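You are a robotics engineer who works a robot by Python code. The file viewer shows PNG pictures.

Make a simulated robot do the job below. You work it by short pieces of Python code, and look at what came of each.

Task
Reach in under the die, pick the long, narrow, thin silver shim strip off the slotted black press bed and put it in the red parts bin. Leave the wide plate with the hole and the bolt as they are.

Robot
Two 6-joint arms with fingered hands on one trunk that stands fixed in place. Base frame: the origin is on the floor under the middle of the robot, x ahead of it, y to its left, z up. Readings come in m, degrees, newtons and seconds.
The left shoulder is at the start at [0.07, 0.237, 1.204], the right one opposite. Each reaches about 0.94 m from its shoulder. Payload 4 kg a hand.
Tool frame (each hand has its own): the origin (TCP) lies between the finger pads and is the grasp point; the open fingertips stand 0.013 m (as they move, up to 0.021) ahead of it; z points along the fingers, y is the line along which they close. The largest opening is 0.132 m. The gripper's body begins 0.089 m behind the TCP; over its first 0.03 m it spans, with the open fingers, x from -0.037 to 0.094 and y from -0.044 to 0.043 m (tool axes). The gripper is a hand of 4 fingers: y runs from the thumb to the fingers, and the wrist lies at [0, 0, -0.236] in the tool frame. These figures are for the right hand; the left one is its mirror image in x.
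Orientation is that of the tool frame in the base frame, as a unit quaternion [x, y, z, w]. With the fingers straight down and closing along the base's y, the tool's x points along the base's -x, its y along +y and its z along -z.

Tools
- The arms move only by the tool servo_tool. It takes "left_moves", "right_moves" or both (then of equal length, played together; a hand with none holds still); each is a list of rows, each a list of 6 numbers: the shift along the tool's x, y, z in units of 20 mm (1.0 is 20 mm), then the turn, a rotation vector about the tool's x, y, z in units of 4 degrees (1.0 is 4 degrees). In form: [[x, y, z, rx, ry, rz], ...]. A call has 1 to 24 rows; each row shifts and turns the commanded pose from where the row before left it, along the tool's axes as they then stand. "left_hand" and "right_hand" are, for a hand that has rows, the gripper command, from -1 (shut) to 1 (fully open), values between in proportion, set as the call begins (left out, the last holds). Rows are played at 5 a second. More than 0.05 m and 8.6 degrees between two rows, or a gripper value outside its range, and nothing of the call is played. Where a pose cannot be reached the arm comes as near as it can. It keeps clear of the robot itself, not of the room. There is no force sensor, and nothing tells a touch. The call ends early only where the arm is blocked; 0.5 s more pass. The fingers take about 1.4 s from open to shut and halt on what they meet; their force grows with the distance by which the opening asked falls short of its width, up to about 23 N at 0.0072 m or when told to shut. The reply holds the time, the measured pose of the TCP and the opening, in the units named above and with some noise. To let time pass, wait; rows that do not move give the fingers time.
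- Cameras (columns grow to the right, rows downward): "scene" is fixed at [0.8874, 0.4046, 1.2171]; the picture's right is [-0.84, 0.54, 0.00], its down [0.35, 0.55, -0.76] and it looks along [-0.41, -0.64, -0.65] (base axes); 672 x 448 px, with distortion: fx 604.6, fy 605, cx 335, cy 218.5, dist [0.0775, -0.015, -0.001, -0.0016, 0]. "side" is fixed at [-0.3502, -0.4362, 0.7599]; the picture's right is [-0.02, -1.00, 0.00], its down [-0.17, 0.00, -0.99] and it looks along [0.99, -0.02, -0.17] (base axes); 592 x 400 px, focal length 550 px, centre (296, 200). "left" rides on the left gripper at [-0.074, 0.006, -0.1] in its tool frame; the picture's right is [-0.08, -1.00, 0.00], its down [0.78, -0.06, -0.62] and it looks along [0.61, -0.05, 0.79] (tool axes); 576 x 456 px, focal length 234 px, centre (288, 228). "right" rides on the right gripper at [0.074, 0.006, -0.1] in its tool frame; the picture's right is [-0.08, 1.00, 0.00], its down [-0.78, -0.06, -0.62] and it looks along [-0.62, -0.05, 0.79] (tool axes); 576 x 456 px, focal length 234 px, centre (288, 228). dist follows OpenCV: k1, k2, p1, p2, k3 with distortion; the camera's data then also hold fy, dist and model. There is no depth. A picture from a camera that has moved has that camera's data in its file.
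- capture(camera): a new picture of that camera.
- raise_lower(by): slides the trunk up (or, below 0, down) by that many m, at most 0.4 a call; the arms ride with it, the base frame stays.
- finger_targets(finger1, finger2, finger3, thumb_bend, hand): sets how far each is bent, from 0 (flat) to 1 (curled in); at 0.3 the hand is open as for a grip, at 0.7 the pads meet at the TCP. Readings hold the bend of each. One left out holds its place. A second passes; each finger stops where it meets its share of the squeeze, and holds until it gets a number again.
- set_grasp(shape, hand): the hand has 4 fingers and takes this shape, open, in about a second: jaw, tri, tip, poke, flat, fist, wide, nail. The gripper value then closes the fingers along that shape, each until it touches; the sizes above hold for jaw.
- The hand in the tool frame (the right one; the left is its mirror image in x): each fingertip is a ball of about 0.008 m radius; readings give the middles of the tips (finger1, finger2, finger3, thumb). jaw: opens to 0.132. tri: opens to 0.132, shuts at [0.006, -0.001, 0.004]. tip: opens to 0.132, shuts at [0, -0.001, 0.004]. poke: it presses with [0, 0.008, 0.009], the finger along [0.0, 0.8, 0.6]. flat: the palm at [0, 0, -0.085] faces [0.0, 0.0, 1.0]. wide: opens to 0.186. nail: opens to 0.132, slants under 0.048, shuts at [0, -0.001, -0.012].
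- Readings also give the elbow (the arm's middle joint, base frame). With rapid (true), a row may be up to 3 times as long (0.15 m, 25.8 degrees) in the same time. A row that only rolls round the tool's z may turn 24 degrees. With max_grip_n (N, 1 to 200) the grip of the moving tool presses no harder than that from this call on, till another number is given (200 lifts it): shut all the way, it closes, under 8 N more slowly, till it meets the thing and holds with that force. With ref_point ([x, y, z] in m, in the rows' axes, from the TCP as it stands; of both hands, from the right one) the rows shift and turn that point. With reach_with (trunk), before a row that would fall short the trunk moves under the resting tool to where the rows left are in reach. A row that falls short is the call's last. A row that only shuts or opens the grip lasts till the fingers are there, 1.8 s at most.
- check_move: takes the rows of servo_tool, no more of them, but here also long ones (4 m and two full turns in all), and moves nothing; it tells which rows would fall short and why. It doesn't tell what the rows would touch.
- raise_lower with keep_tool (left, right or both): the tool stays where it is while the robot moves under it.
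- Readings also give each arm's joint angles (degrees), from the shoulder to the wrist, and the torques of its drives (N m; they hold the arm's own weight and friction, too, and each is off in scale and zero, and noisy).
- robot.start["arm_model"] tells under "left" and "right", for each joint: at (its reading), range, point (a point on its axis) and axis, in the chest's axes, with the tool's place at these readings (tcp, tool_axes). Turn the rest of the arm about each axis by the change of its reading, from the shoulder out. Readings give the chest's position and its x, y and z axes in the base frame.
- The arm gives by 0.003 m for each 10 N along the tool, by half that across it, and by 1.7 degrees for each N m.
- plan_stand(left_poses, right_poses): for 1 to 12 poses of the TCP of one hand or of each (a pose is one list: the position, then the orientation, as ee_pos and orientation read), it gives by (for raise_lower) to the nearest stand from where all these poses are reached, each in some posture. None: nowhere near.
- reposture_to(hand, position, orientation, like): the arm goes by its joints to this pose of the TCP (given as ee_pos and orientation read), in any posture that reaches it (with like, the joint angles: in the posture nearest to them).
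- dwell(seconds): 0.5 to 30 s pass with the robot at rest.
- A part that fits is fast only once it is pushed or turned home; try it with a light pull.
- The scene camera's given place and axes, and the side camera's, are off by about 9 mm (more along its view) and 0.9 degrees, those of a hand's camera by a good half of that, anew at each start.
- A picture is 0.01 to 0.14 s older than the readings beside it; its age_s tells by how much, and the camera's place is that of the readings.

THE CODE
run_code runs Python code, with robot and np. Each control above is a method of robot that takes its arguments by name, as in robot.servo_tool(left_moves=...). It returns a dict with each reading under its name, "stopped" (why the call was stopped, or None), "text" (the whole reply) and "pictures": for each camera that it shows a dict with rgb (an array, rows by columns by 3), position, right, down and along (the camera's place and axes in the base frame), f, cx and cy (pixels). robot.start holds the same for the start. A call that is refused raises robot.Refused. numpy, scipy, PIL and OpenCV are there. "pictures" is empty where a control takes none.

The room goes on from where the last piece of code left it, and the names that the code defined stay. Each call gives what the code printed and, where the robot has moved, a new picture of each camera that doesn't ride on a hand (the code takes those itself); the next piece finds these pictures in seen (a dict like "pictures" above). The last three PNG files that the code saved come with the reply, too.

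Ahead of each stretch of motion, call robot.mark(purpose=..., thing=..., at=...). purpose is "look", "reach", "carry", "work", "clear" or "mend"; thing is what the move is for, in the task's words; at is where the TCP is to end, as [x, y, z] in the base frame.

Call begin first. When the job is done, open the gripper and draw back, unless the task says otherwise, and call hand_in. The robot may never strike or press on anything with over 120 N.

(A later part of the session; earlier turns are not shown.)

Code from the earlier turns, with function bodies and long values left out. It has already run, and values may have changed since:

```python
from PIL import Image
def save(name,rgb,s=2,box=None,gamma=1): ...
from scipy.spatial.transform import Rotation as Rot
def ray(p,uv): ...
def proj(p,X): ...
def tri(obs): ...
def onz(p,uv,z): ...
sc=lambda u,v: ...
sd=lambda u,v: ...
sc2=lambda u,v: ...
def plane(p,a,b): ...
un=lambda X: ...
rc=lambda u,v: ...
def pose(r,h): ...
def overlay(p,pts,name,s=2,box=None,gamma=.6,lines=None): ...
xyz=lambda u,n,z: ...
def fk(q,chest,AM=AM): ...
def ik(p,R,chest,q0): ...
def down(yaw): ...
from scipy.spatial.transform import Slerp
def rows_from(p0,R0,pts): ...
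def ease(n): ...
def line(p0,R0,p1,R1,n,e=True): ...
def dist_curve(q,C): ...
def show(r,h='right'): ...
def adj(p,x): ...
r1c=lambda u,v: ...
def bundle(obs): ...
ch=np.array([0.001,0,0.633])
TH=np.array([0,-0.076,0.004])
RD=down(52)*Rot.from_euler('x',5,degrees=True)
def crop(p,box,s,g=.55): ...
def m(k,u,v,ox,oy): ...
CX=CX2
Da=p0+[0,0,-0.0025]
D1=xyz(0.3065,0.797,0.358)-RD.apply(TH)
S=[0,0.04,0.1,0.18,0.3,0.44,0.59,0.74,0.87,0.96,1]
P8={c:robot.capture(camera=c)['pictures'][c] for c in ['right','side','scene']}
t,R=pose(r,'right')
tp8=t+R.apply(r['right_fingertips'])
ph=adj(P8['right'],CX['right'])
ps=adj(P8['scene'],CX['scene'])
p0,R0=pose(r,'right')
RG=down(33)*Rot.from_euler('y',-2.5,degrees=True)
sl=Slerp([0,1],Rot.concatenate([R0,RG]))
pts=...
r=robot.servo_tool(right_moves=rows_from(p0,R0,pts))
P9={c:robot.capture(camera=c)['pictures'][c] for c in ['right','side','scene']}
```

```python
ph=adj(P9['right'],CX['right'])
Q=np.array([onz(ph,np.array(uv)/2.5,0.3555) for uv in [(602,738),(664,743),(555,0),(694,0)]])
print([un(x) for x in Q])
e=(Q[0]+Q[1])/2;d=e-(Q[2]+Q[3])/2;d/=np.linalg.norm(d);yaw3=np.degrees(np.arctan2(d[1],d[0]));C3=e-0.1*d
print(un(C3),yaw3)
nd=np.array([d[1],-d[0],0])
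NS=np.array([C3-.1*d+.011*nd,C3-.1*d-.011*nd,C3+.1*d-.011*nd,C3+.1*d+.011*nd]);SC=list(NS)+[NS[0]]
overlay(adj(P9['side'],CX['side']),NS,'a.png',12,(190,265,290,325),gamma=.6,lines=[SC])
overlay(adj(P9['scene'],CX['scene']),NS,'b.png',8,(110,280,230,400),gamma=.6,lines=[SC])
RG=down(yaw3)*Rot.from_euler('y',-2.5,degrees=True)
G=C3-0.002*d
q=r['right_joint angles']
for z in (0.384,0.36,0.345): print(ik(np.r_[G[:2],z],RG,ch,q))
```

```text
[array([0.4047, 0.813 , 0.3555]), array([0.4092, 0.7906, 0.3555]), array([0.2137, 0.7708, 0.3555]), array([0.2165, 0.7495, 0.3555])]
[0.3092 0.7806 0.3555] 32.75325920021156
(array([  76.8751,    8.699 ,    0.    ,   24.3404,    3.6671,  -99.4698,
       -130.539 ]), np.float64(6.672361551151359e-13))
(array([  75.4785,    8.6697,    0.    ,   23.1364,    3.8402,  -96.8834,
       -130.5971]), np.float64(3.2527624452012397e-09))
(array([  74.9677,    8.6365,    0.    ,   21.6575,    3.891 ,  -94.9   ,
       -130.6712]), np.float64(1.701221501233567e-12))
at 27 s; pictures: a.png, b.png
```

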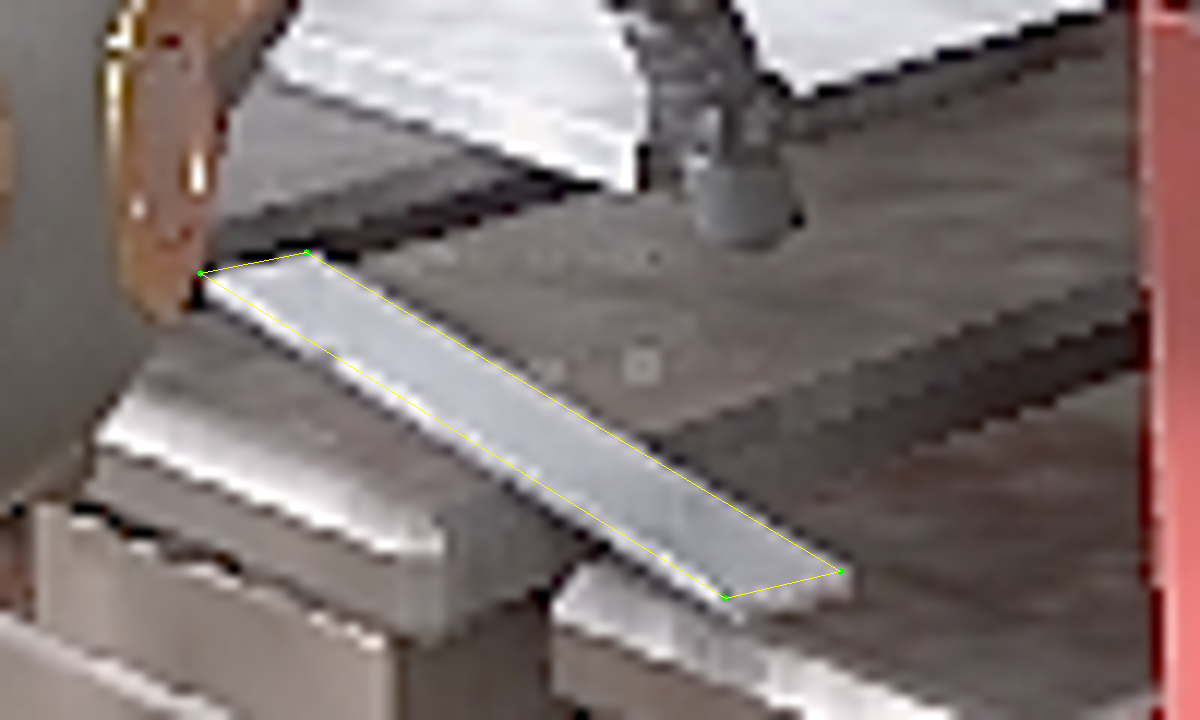

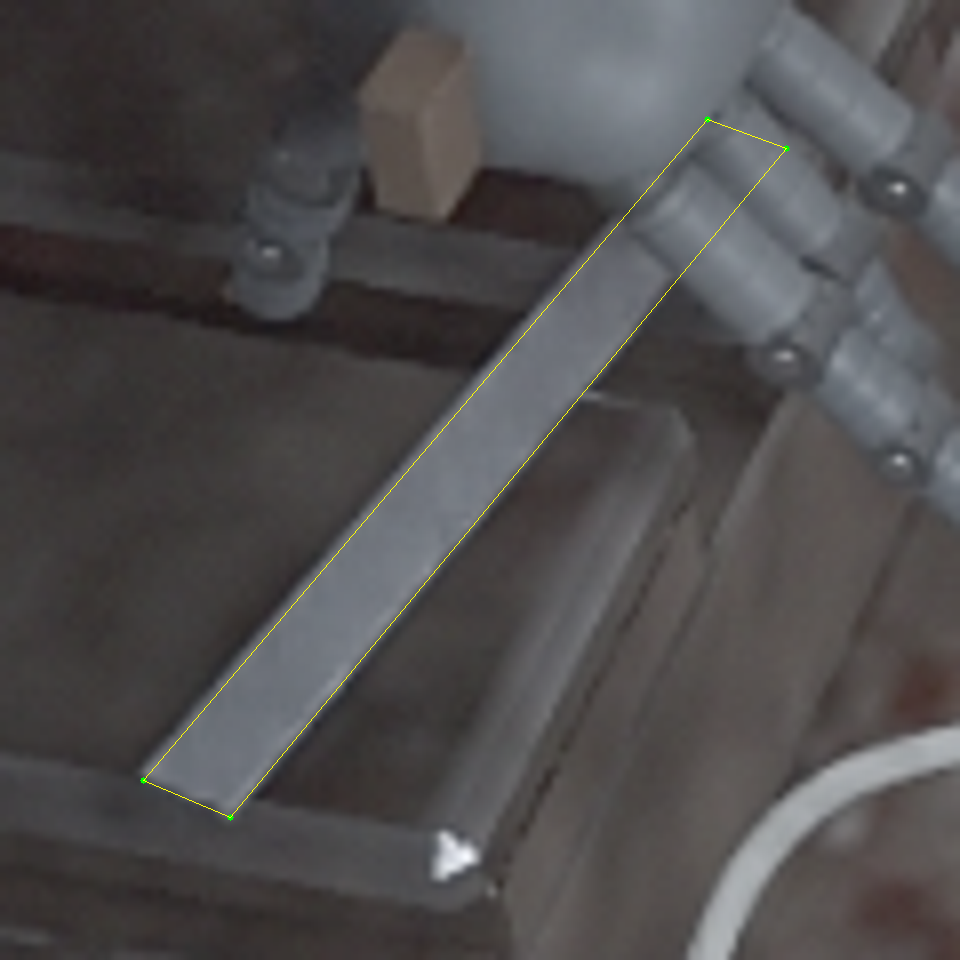

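```python
p0,R0=pose(r,'right')
Gh=np.r_[G[:2],0.384]
pts=line(p0,R0,Gh,RG,5)+[(np.r_[G[:2],z],RG) for z in (0.379,0.371,0.364,0.360)]
robot.mark(purpose='reach',thing='silver shim strip',at=[float(G[0]),float(G[1]),0.348])
r=robot.servo_tool(right_moves=rows_from(p0,R0,pts),right_hand=2*0.032/0.132-1);show(r)
P10={c:robot.capture(camera=c)['pictures'][c] for c in ['right','side','scene']}
t,R=pose(r,'right');tpp=t+R.apply(r['right_fingertips'])
foot=[np.r_[p[:2],0.3555] for p in tpp[[1,3]]]
overlay(adj(P10['right'],CX['right']),list(tpp)+foot,'a.png',5,(170,120,410,340),gamma=.6,lines=[SC])
overlay(adj(P10['side'],CX['side']),tpp,'b.png',12,(190,255,290,325),gamma=.6,lines=[SC])
print('offset of pinch middle from strip middle (along, inward)',(t-C3)@d,(t-C3)@nd)
```

```text
t 30.4 stopped None pos [0.7668, -0.3332, 0.3608] [0.3066 0.7778 0.3608] q [-0.28, 0.96, 0.003, 0.021] w 0.0319
 tips [[0.023, 0.1011, -0.0113], [0.0004, 0.0251, -0.0102], [-0.023, 0.1017, -0.011], [0.0003, -0.0257, -0.0127]] bend [0.02, 0.65, 0.01, 0.5]
 joints [73.3, 8.6, 0.0, 27.8, 3.8, -99.1, -129.9] tq [20.79, 2.44, -0.46, 11.49, 0.34, -0.12, -0.21] chest [-0.0003, -0.0004, 0.6327] elbow [0.093  0.5016 0.5582]
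offset of pinch middle from strip middle (along, inward) -0.0031432065653932565 -0.0021226370088452797
at 30 s; pictures: scene, side, a.png, b.png
```

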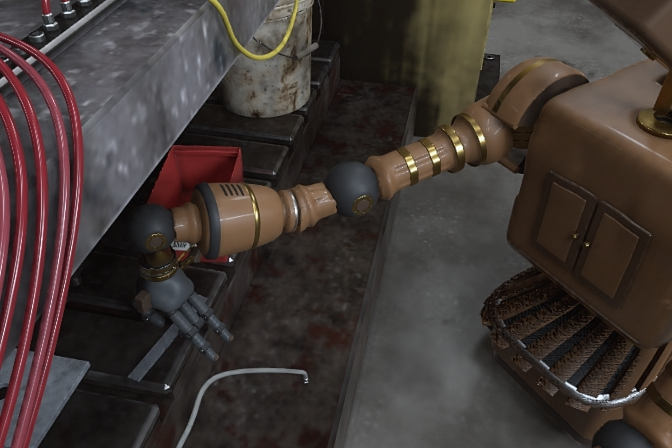

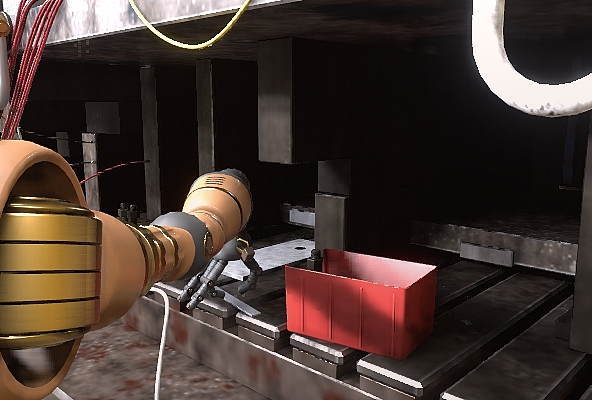

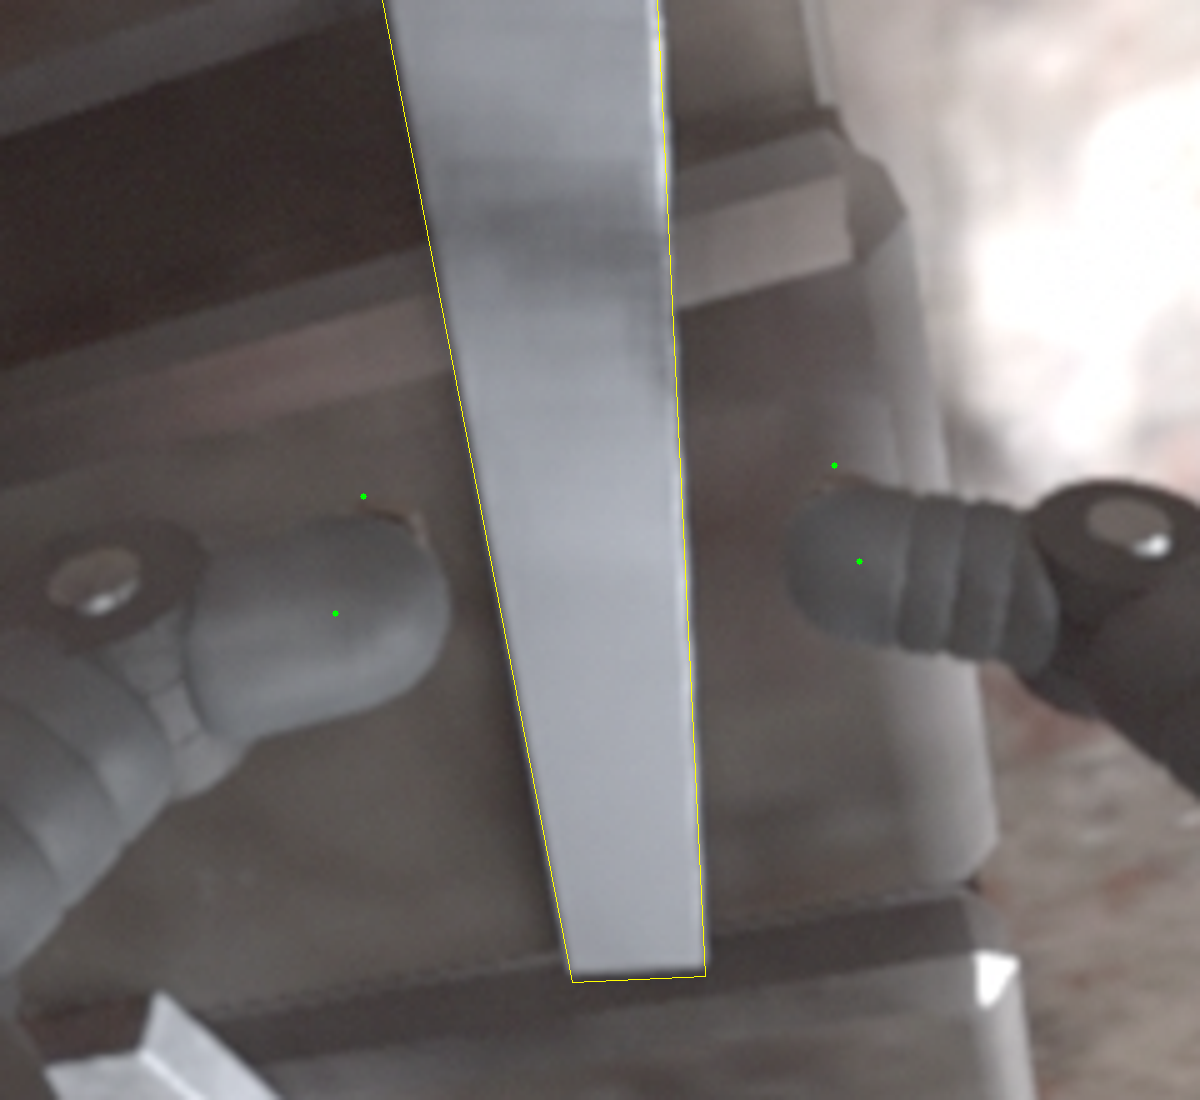

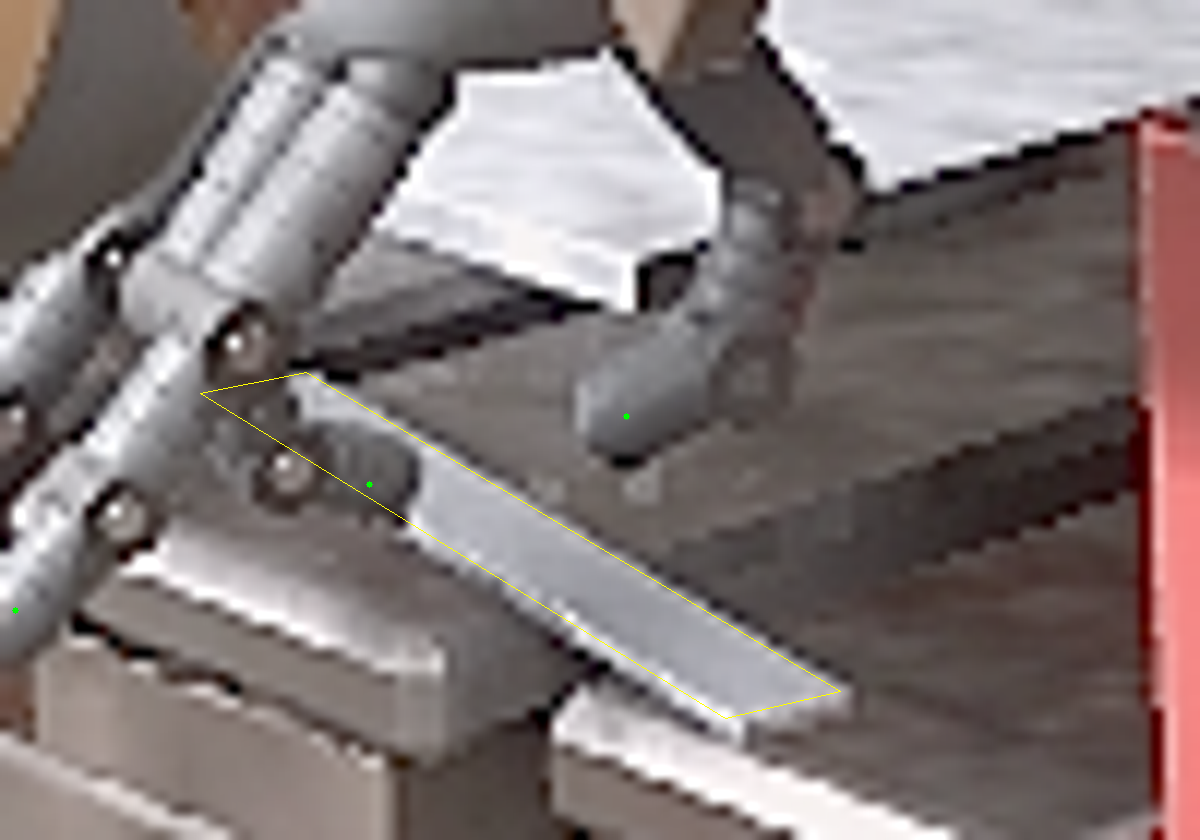

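```python
p0,R0=pose(r,'right')
T=p0+0.0022*nd+0.0012*d;T[2]=0.3475
pts=[(np.r_[T[:2],z],R0) for z in (0.356,0.352,0.349,0.3475)]
r=robot.servo_tool(right_moves=rows_from(p0,R0,pts));show(r)
P11={c:robot.capture(camera=c)['pictures'][c] for c in ['right','side']}
t,R=pose(r,'right');tpp=t+R.apply(r['right_fingertips']);print(tpp[:,2])
save('a.png',P11['right']['rgb'],5,box=(170,140,410,320),gamma=.6)
save('b.png',P11['side']['rgb'],12,box=(190,255,290,325),gamma=.6)
```

```text
t 32.0 stopped None pos [0.7683, -0.3338, 0.348] [0.3072 0.7793 0.348 ] q [-0.28, 0.96, 0.003, 0.02] w 0.0322
 tips [[0.023, 0.1011, -0.0113], [0.0004, 0.0251, -0.0102], [-0.023, 0.1017, -0.011], [0.0003, -0.0257, -0.0127]] bend [0.02, 0.65, 0.01, 0.5]
 joints [74.5, 8.4, 0.0, 23.2, 3.6, -95.8, -130.3] tq [20.69, 1.1, -0.24, 10.77, 0.13, 0.01, -0.06] chest [-0.0001, -0.0004, 0.6327] elbow [0.0911 0.5012 0.5683]
[0.3578 0.358  0.3594 0.3608]
at 32 s; pictures: scene, side, a.png, b.png
```

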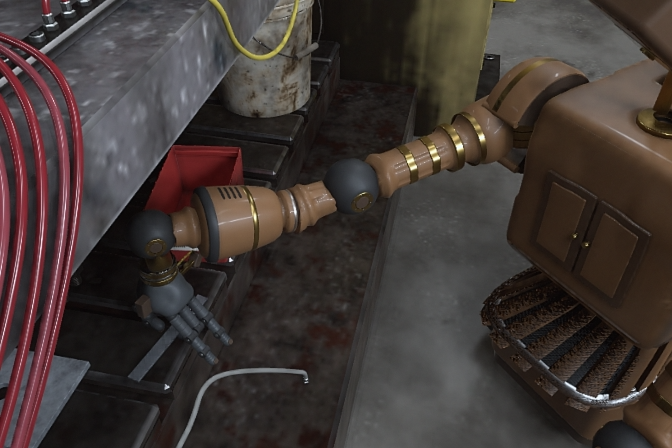

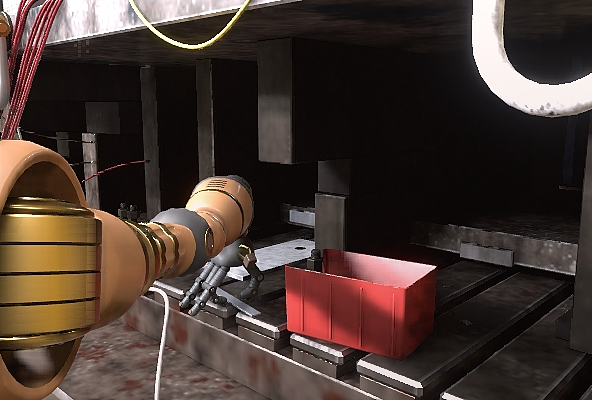

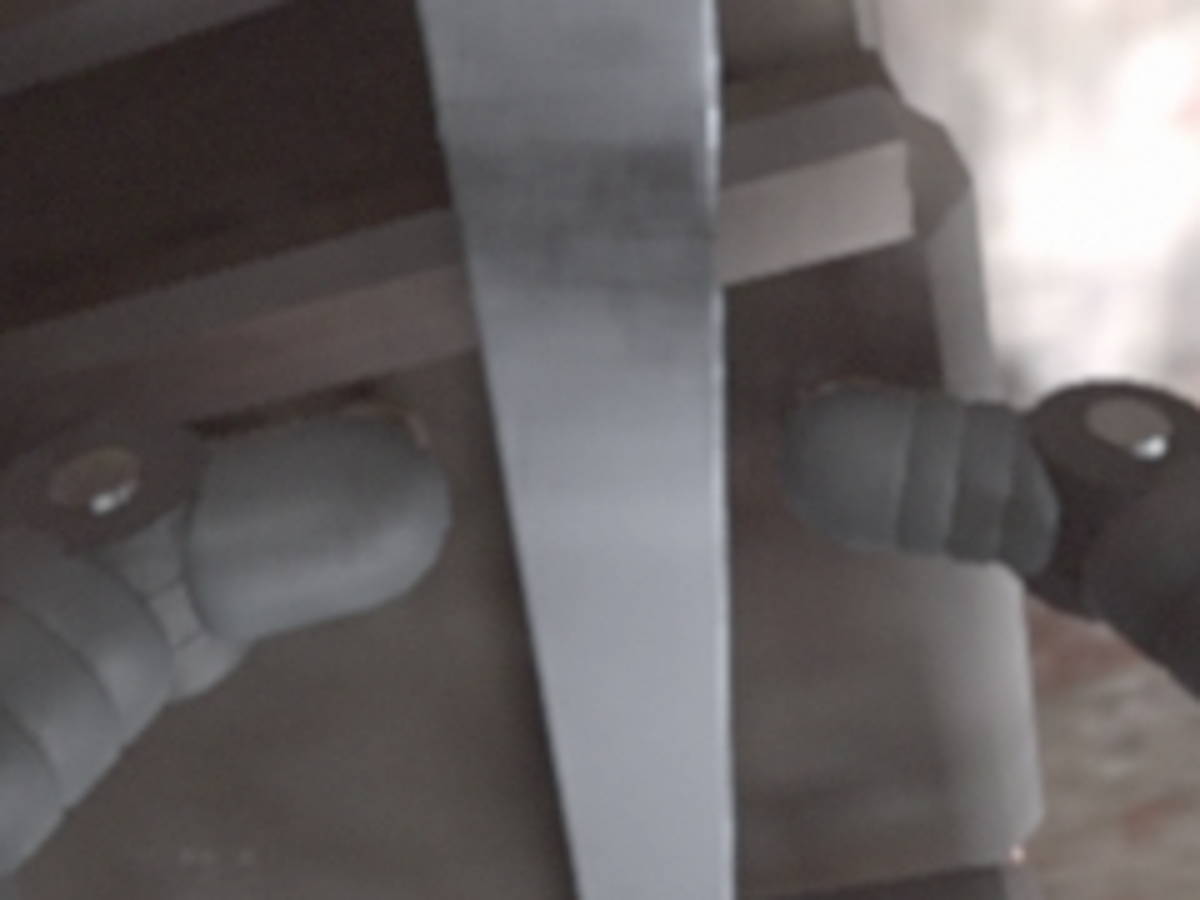

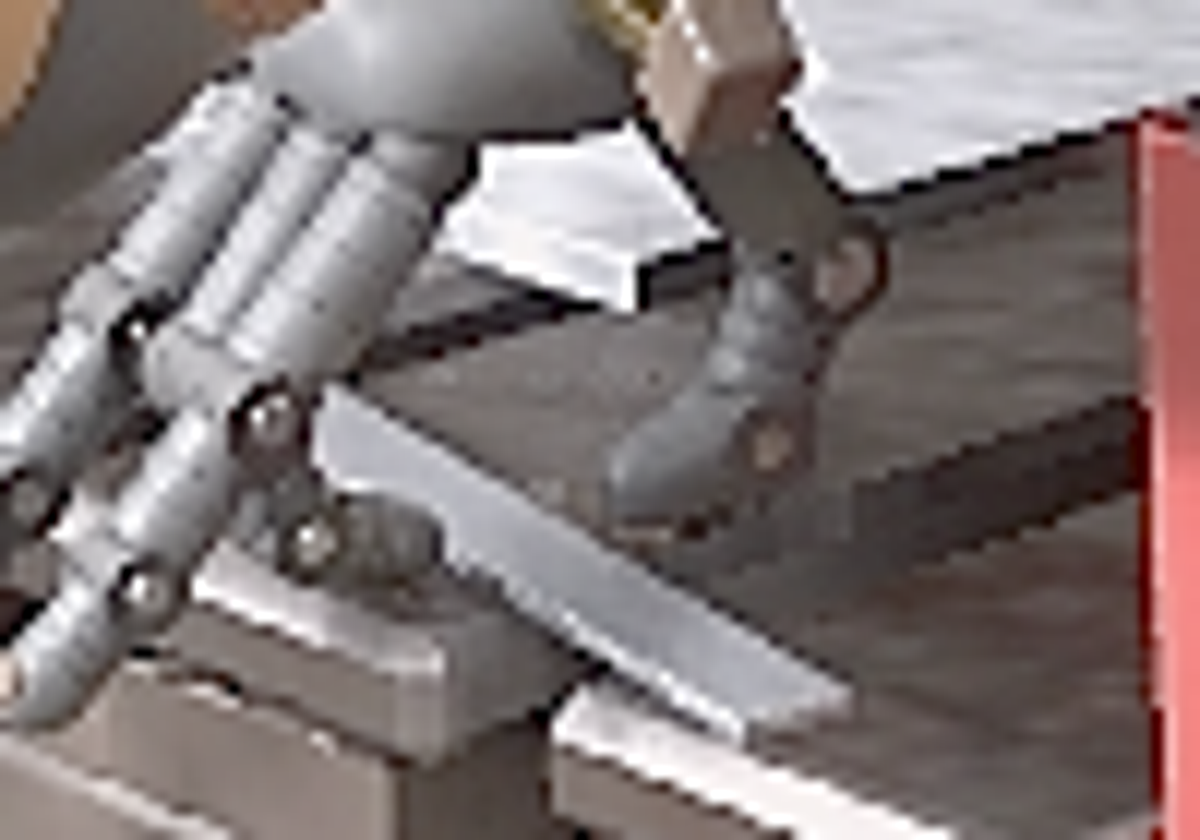

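```python
p0,R0=pose(r,'right')
r=robot.servo_tool(right_moves=rows_from(p0,R0,[(p0+[0,0,-0.002],R0)]));show(r)
P12={c:robot.capture(camera=c)['pictures'][c] for c in ['right']}
Image.fromarray(np.vstack([crop(P11['right'],(190,195,400,285),6),crop(P12['right'],(190,195,400,285),6)])).save('a.png')
```

```text
t 32.7 stopped None pos [0.7688, -0.3337, 0.3475] [0.3077 0.7796 0.3475] q [-0.28, 0.96, 0.003, 0.021] w 0.0328
 tips [[0.023, 0.1011, -0.0113], [0.0004, 0.0251, -0.0102], [-0.023, 0.1017, -0.011], [0.0003, -0.0257, -0.0127]] bend [0.02, 0.66, 0.01, 0.5]
 joints [74.2, 8.5, 0.0, 23.7, 3.7, -95.9, -130.3] tq [18.88, 2.78, -0.44, 9.99, 0.08, -0.23, -0.14] chest [0.0002, -0.0003, 0.6327] elbow [0.0909 0.503  0.565 ]
at 33 s; pictures: scene, side, a.png
```

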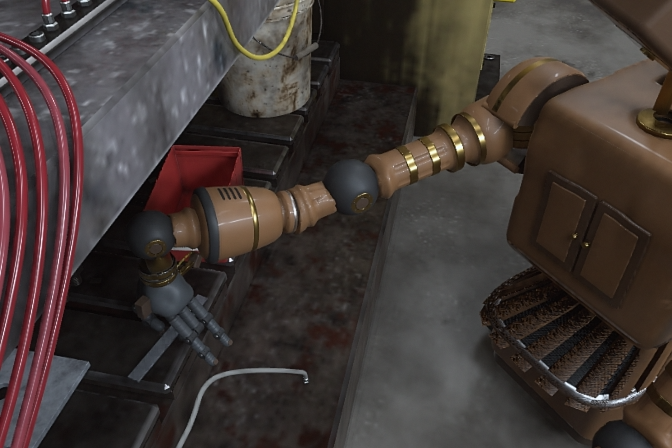

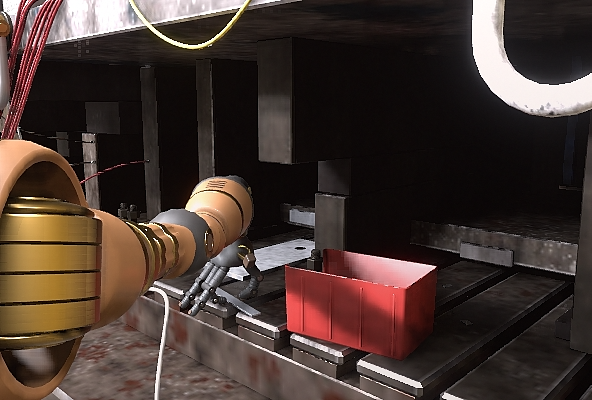

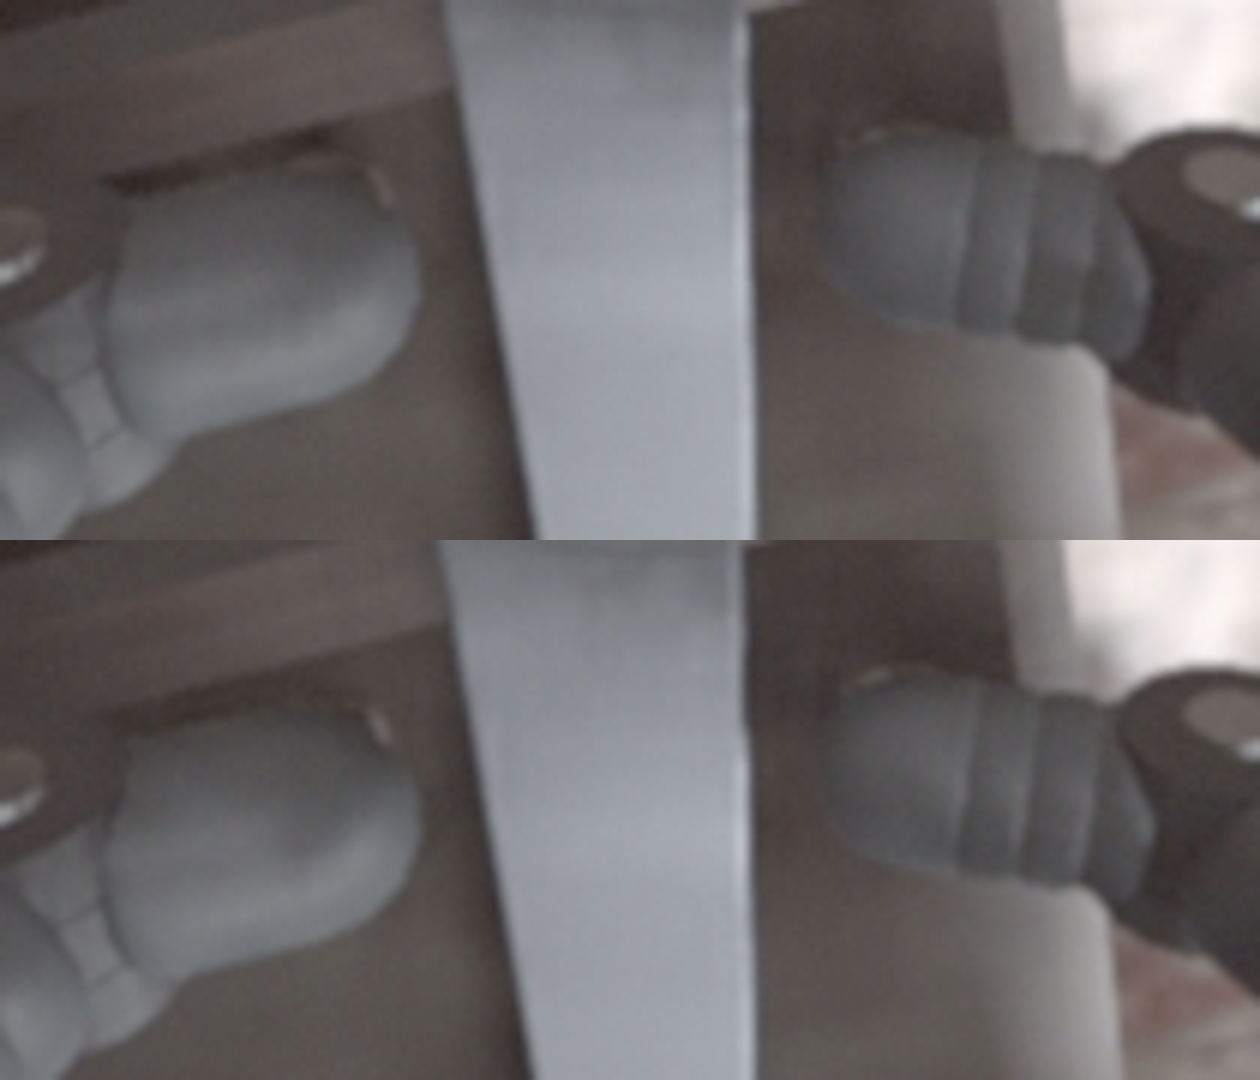

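```python
r=robot.servo_tool(right_moves=[[0,0,0,0,0,0]],right_hand=-1,max_grip_n=5);show(r)
P13={c:robot.capture(camera=c)['pictures'][c] for c in ['right','side']}
save('a.png',P13['right']['rgb'],5,box=(170,140,410,340),gamma=.6)
save('b.png',P13['side']['rgb'],12,box=(190,255,290,325),gamma=.6)
```

```text
t 33.4 stopped None pos [0.7679, -0.3323, 0.3468] [0.308  0.778  0.3468] q [-0.28, 0.96, 0.002, 0.022] w 0.0228
 tips [[0.0231, 0.0994, -0.0099], [-0.0003, 0.0172, -0.01], [-0.023, 0.1017, -0.011], [0.0003, -0.02, -0.0125]] bend [0.02, 0.7, 0.01, 0.53]
 joints [74.2, 8.5, 0.0, 23.7, 3.6, -95.9, -130.3] tq [18.86, 1.21, -0.3, 10.32, 0.28, -0.04, -0.09] chest [-0.0006, 0.0001, 0.633] elbow [0.09   0.5027 0.5648]
at 33 s; pictures: scene, side, a.png, b.png
```

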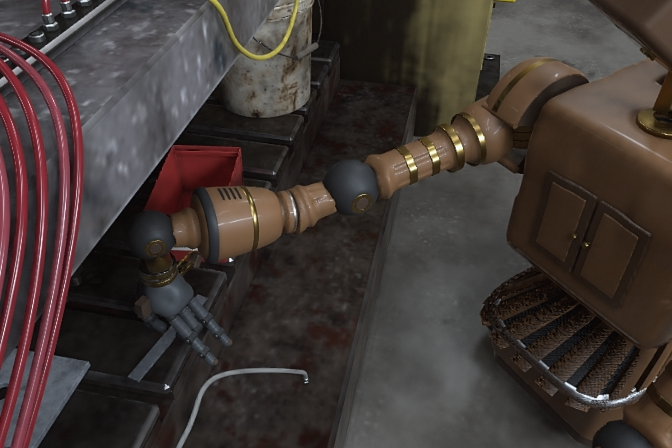

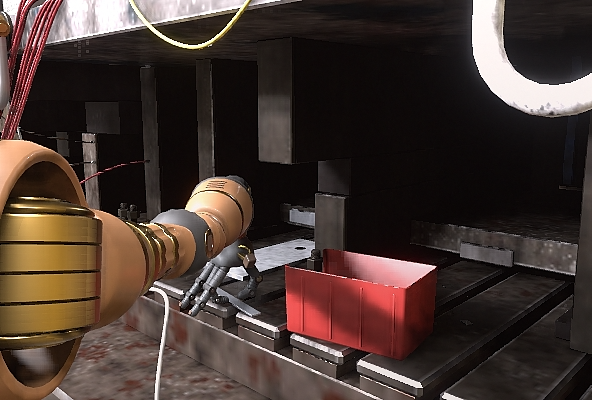

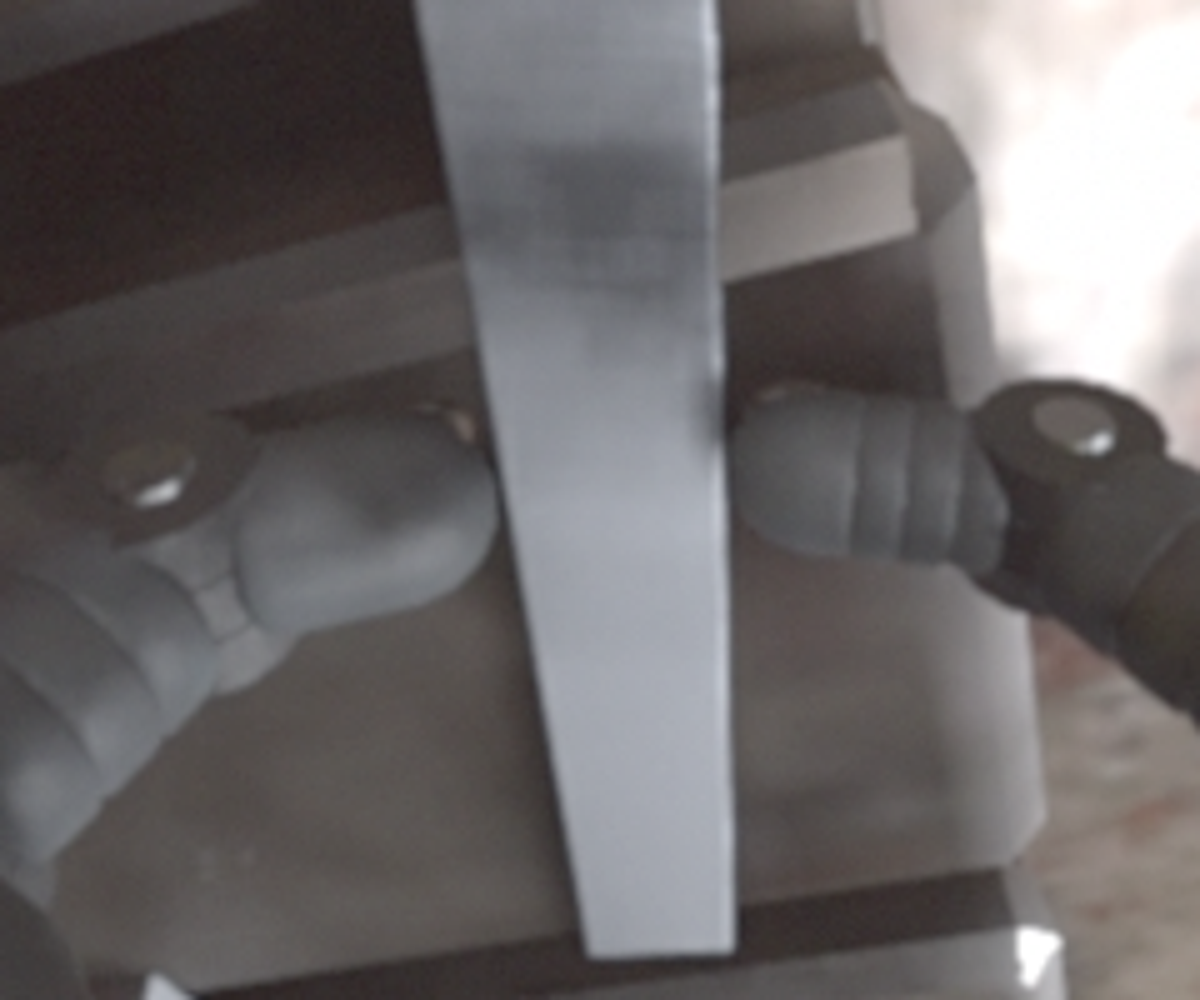

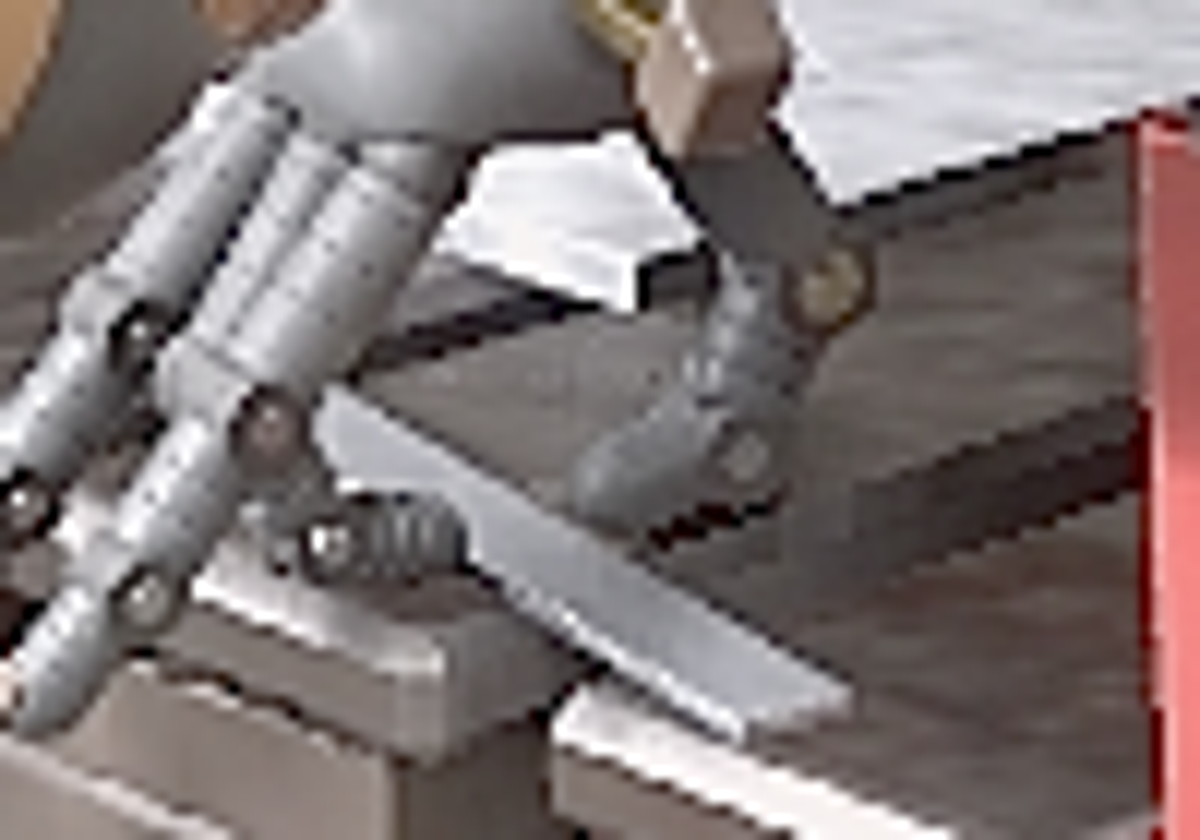

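```python
r=robot.capture(camera='right');show(r)
P13={'right':r['pictures']['right']}
save('a.png',P13['right']['rgb'],5,box=(170,140,410,340),gamma=.6)
```

```text
Traceback (most recent call last):
  File "code31", line 2, in <module>
    r=robot.capture(camera='right');show(r)
                                    ~~~~^^^
  File "code8", line 3, in show
    print('t',r['time'],'stopped',r['stopped'],'pos',r[h+'_ee_pos'],un(r[h+'_ee_pos']),'q',r[h+'_orientation'],'w',r[h+'_width'])
              ~^^^^^^^^
KeyError: 'time'
at 33 s; pictures: none, as the robot has not moved
```

```python
r=robot.dwell(seconds=0.5);show(r)
P13={'right':robot.capture(camera='right')['pictures']['right']}
save('a.png',P13['right']['rgb'],5,box=(170,140,410,340),gamma=.6)
```

```text
t 33.9 stopped None pos [0.769, -0.3346, 0.3474] [0.3072 0.7804 0.3474] q [-0.28, 0.96, 0.003, 0.022] w 0.0182
 tips [[0.023, 0.0995, -0.0082], [0.0001, 0.0165, -0.0115], [-0.0227, 0.1012, -0.0101], [-0.0007, -0.0189, -0.0131]] bend [0.04, 0.71, 0.02, 0.54]
 joints [74.0, 8.6, 0.0, 23.9, 3.7, -96.0, -130.2] tq [18.48, 2.72, -0.49, 10.14, -0.08, -0.18, -0.14] chest [-0.0004, 0.0016, 0.6313] elbow [0.0909 0.5016 0.5639]
at 34 s; pictures: scene, side, a.png
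```

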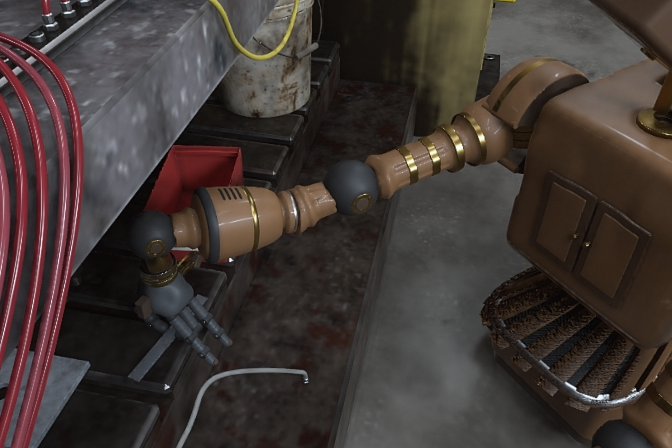

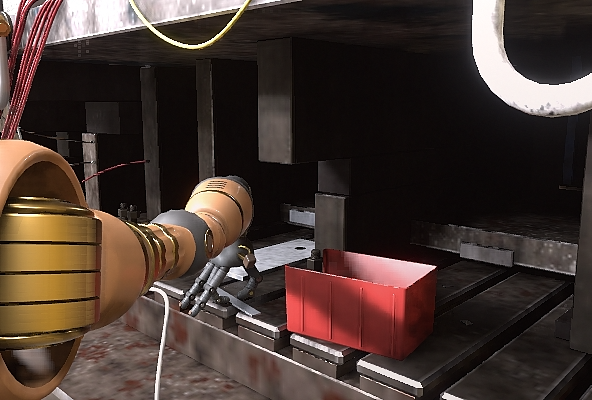

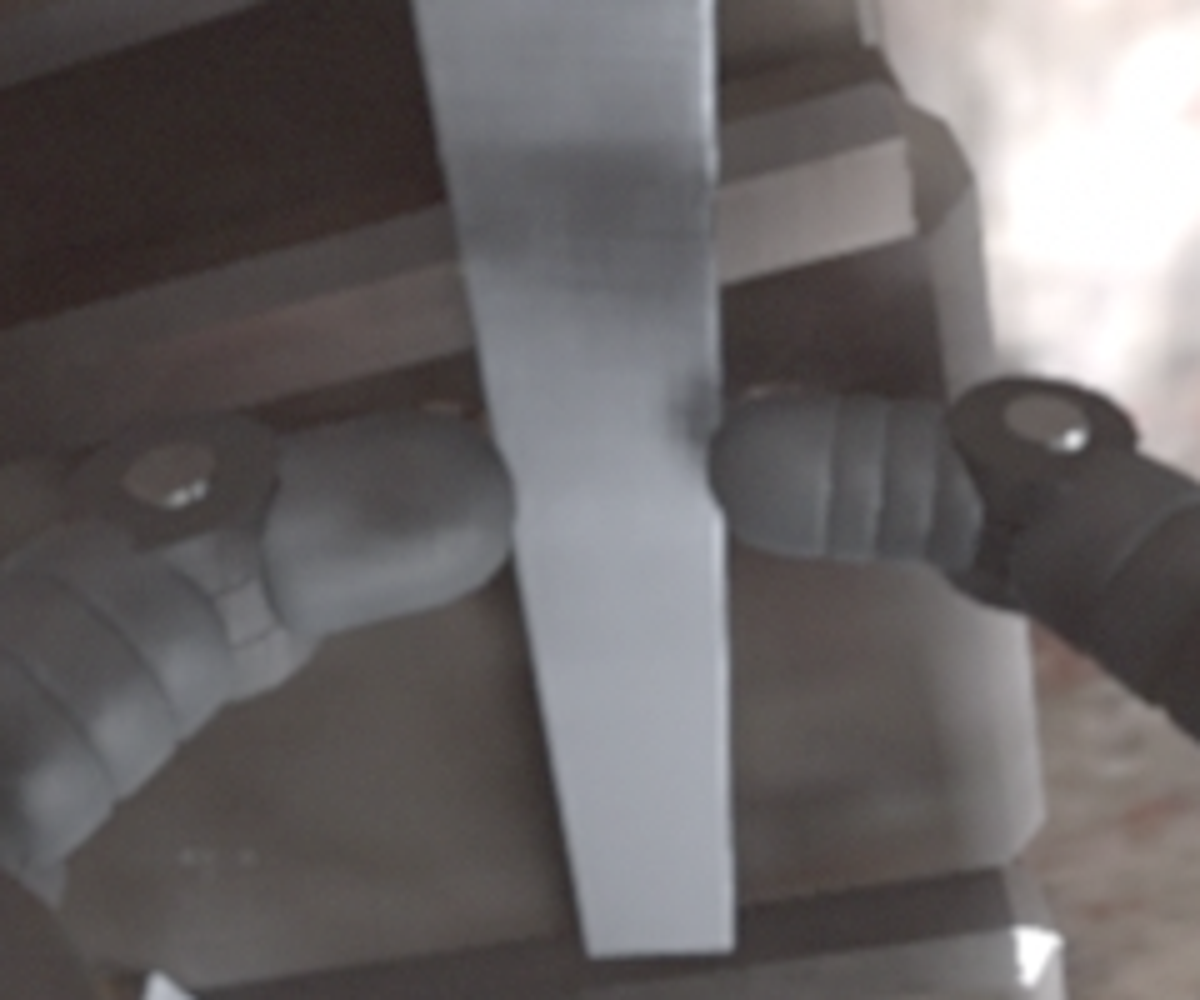

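```python
p0,R0=pose(r,'right')
robot.mark(purpose='carry',thing='silver shim strip',at=[float(p0[0]),float(p0[1]),float(p0[2]+.028)])
r=robot.servo_tool(right_moves=rows_from(p0,R0,[(p0+[0,0,z],R0) for z in (0.004,0.012,0.02,0.028)]));show(r)
P14={c:robot.capture(camera=c)['pictures'][c] for c in ['right','side','scene']}
save('a.png',P14['right']['rgb'],2.5,gamma=.6)
save('b.png',P14['side']['rgb'],12,box=(190,245,300,325),gamma=.6)
```

```text
t 35.3 stopped None pos [0.7666, -0.3351, 0.3723] [0.3051 0.779  0.3723] q [-0.279, 0.96, 0.003, 0.021] w 0.0154
 tips [[0.0235, 0.0866, 0.0005], [-0.0006, 0.0155, -0.011], [-0.0234, 0.0875, 0.0], [-0.0007, -0.0189, -0.0131]] bend [0.17, 0.72, 0.16, 0.54]
 joints [75.5, 8.6, 0.0, 25.5, 3.5, -99.0, -130.2] tq [21.43, 1.98, -0.55, 11.96, 0.17, -0.01, -0.18] chest [-0.0001, 0.0015, 0.6313] elbow [0.0937 0.5034 0.576 ]
at 35 s; pictures: scene, side, a.png, b.png
```

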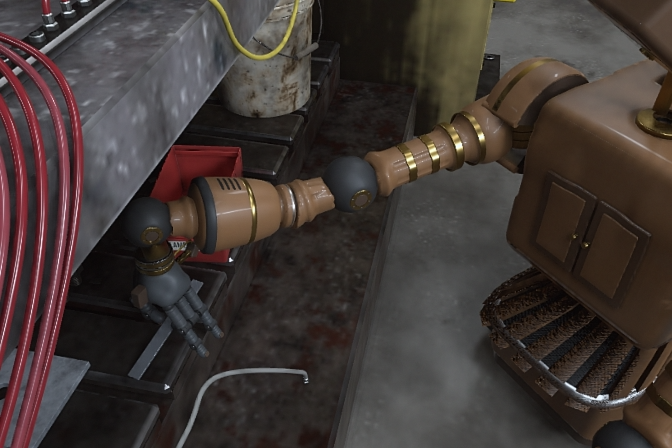

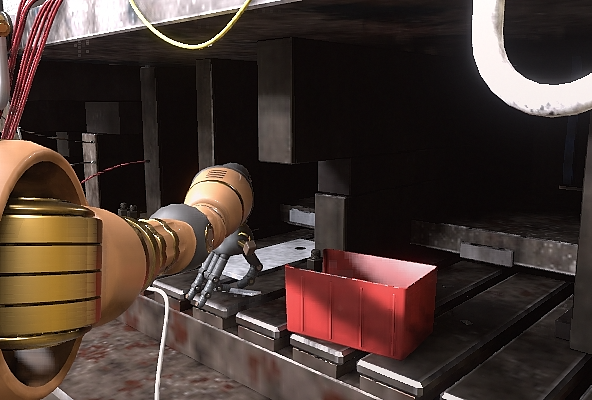

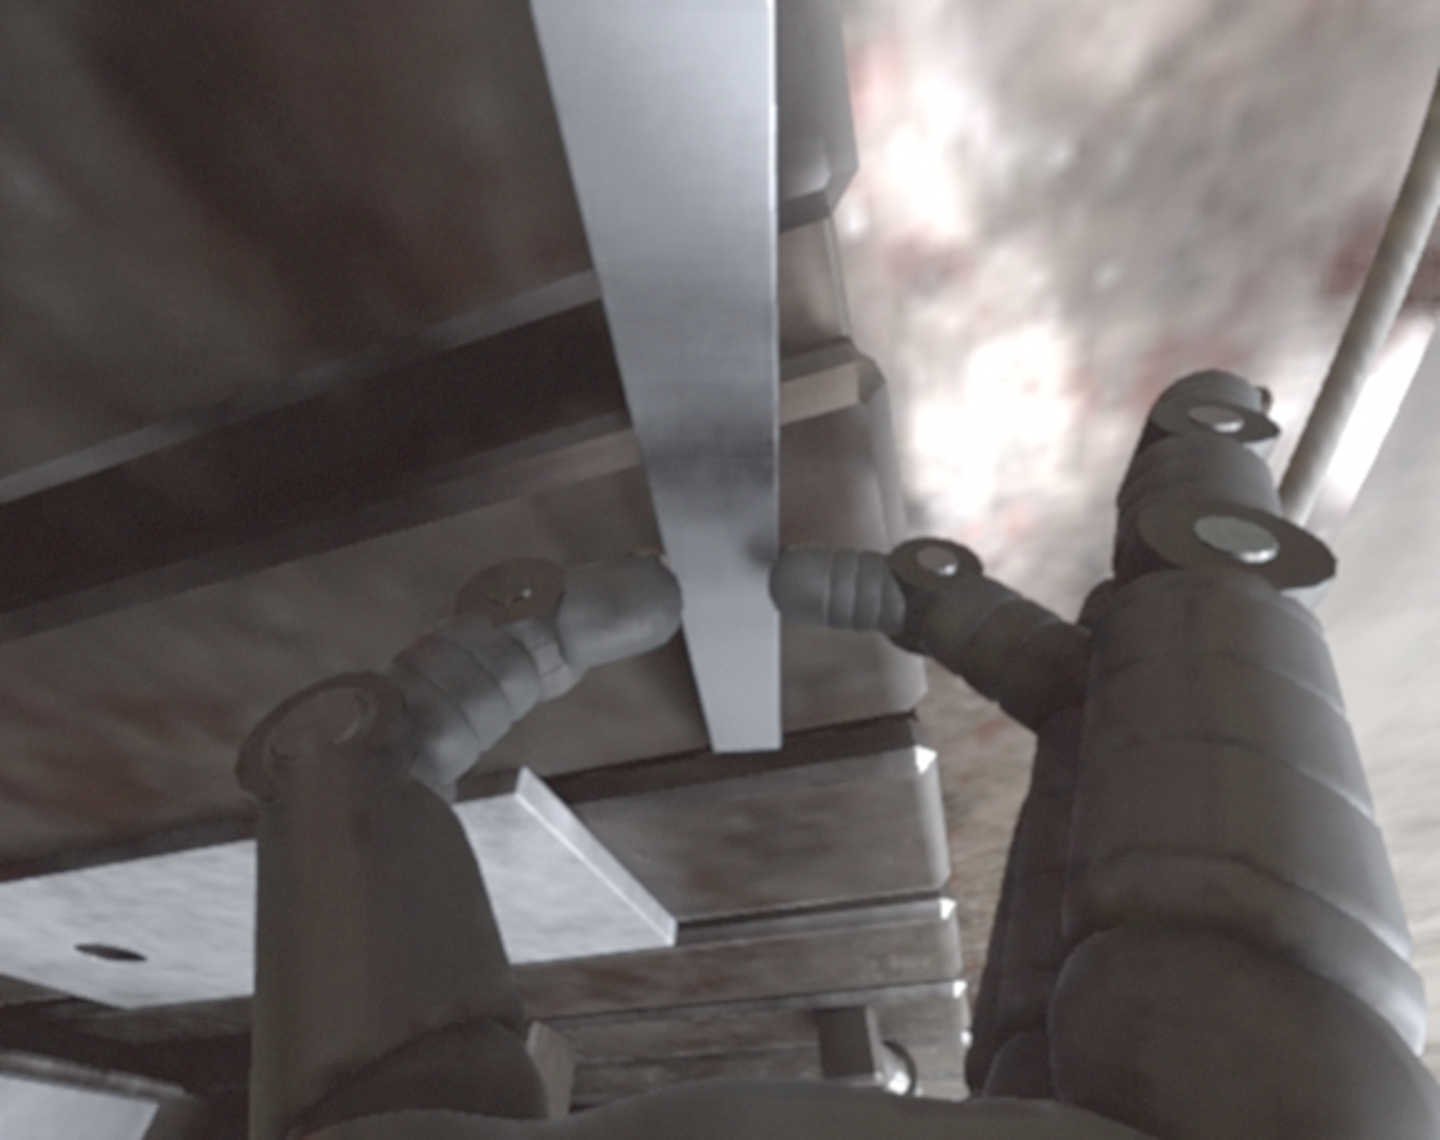

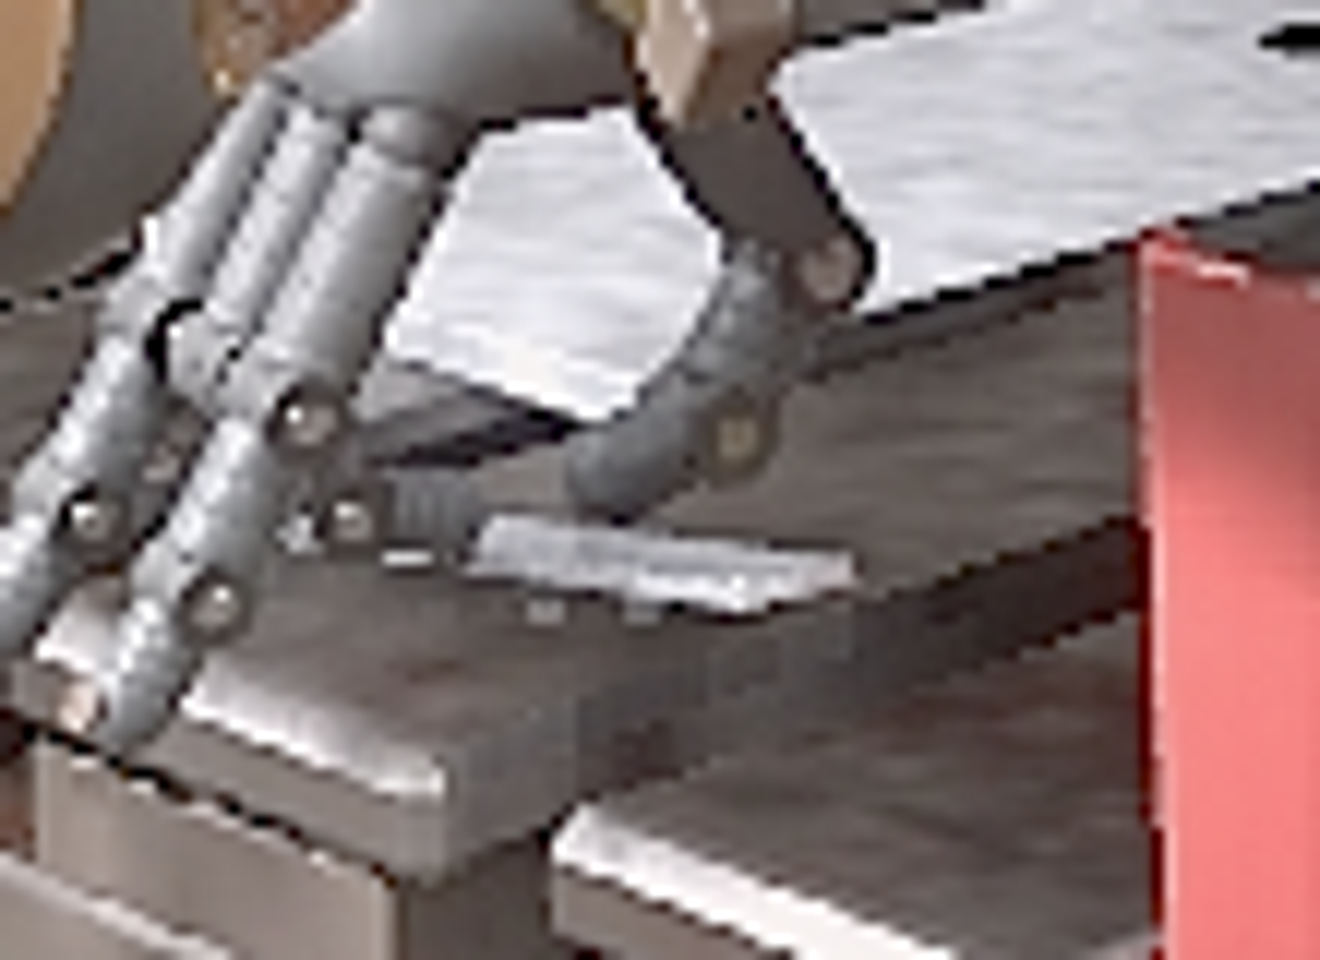

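```python
save('a.png',P14['scene']['rgb'],8,box=(110,265,240,400),gamma=.6)
ph=adj(P14['right'],CX['right']);ps=adj(P14['scene'],CX['scene']);pd=adj(P14['side'],CX['side'])
Image.fromarray(np.hstack([crop(P11['right'],(260,270,340,350),8),crop(P14['right'],(260,270,340,350),8)])).save('b.png')
t,R=pose(r,'right')
o=ph['position']
for uv in [(714,751),(780,749)]:
    for z in (0.3545,0.358,0.362): 
        X=onz(ph,np.array(uv)/2.5,z);print(uv,z,un(X),np.linalg.norm(X-t),proj(ps,X))
```

```text
(714, 751) 0.3545 [0.405  0.8165 0.3545] 0.10812209092048676 [[125.7222 377.6686]]
(714, 751) 0.358 [0.3997 0.8148 0.358 ] 0.10213044512983184 [[127.77   373.9345]]
(714, 751) 0.362 [0.3937 0.8128 0.362 ] 0.09537157467759763 [[130.1005 369.6833]]
(780, 749) 0.3545 [0.4106 0.794  0.3545] 0.10803060017557982 [[136.8143 382.9263]]
(780, 749) 0.358 [0.4052 0.793  0.358 ] 0.10204428097753405 [[138.5202 378.9967]]
(780, 749) 0.362 [0.399  0.7918 0.362 ] 0.09529175624917649 [[140.4603 374.525 ]]
at 35 s; pictures: a.png, b.png
```

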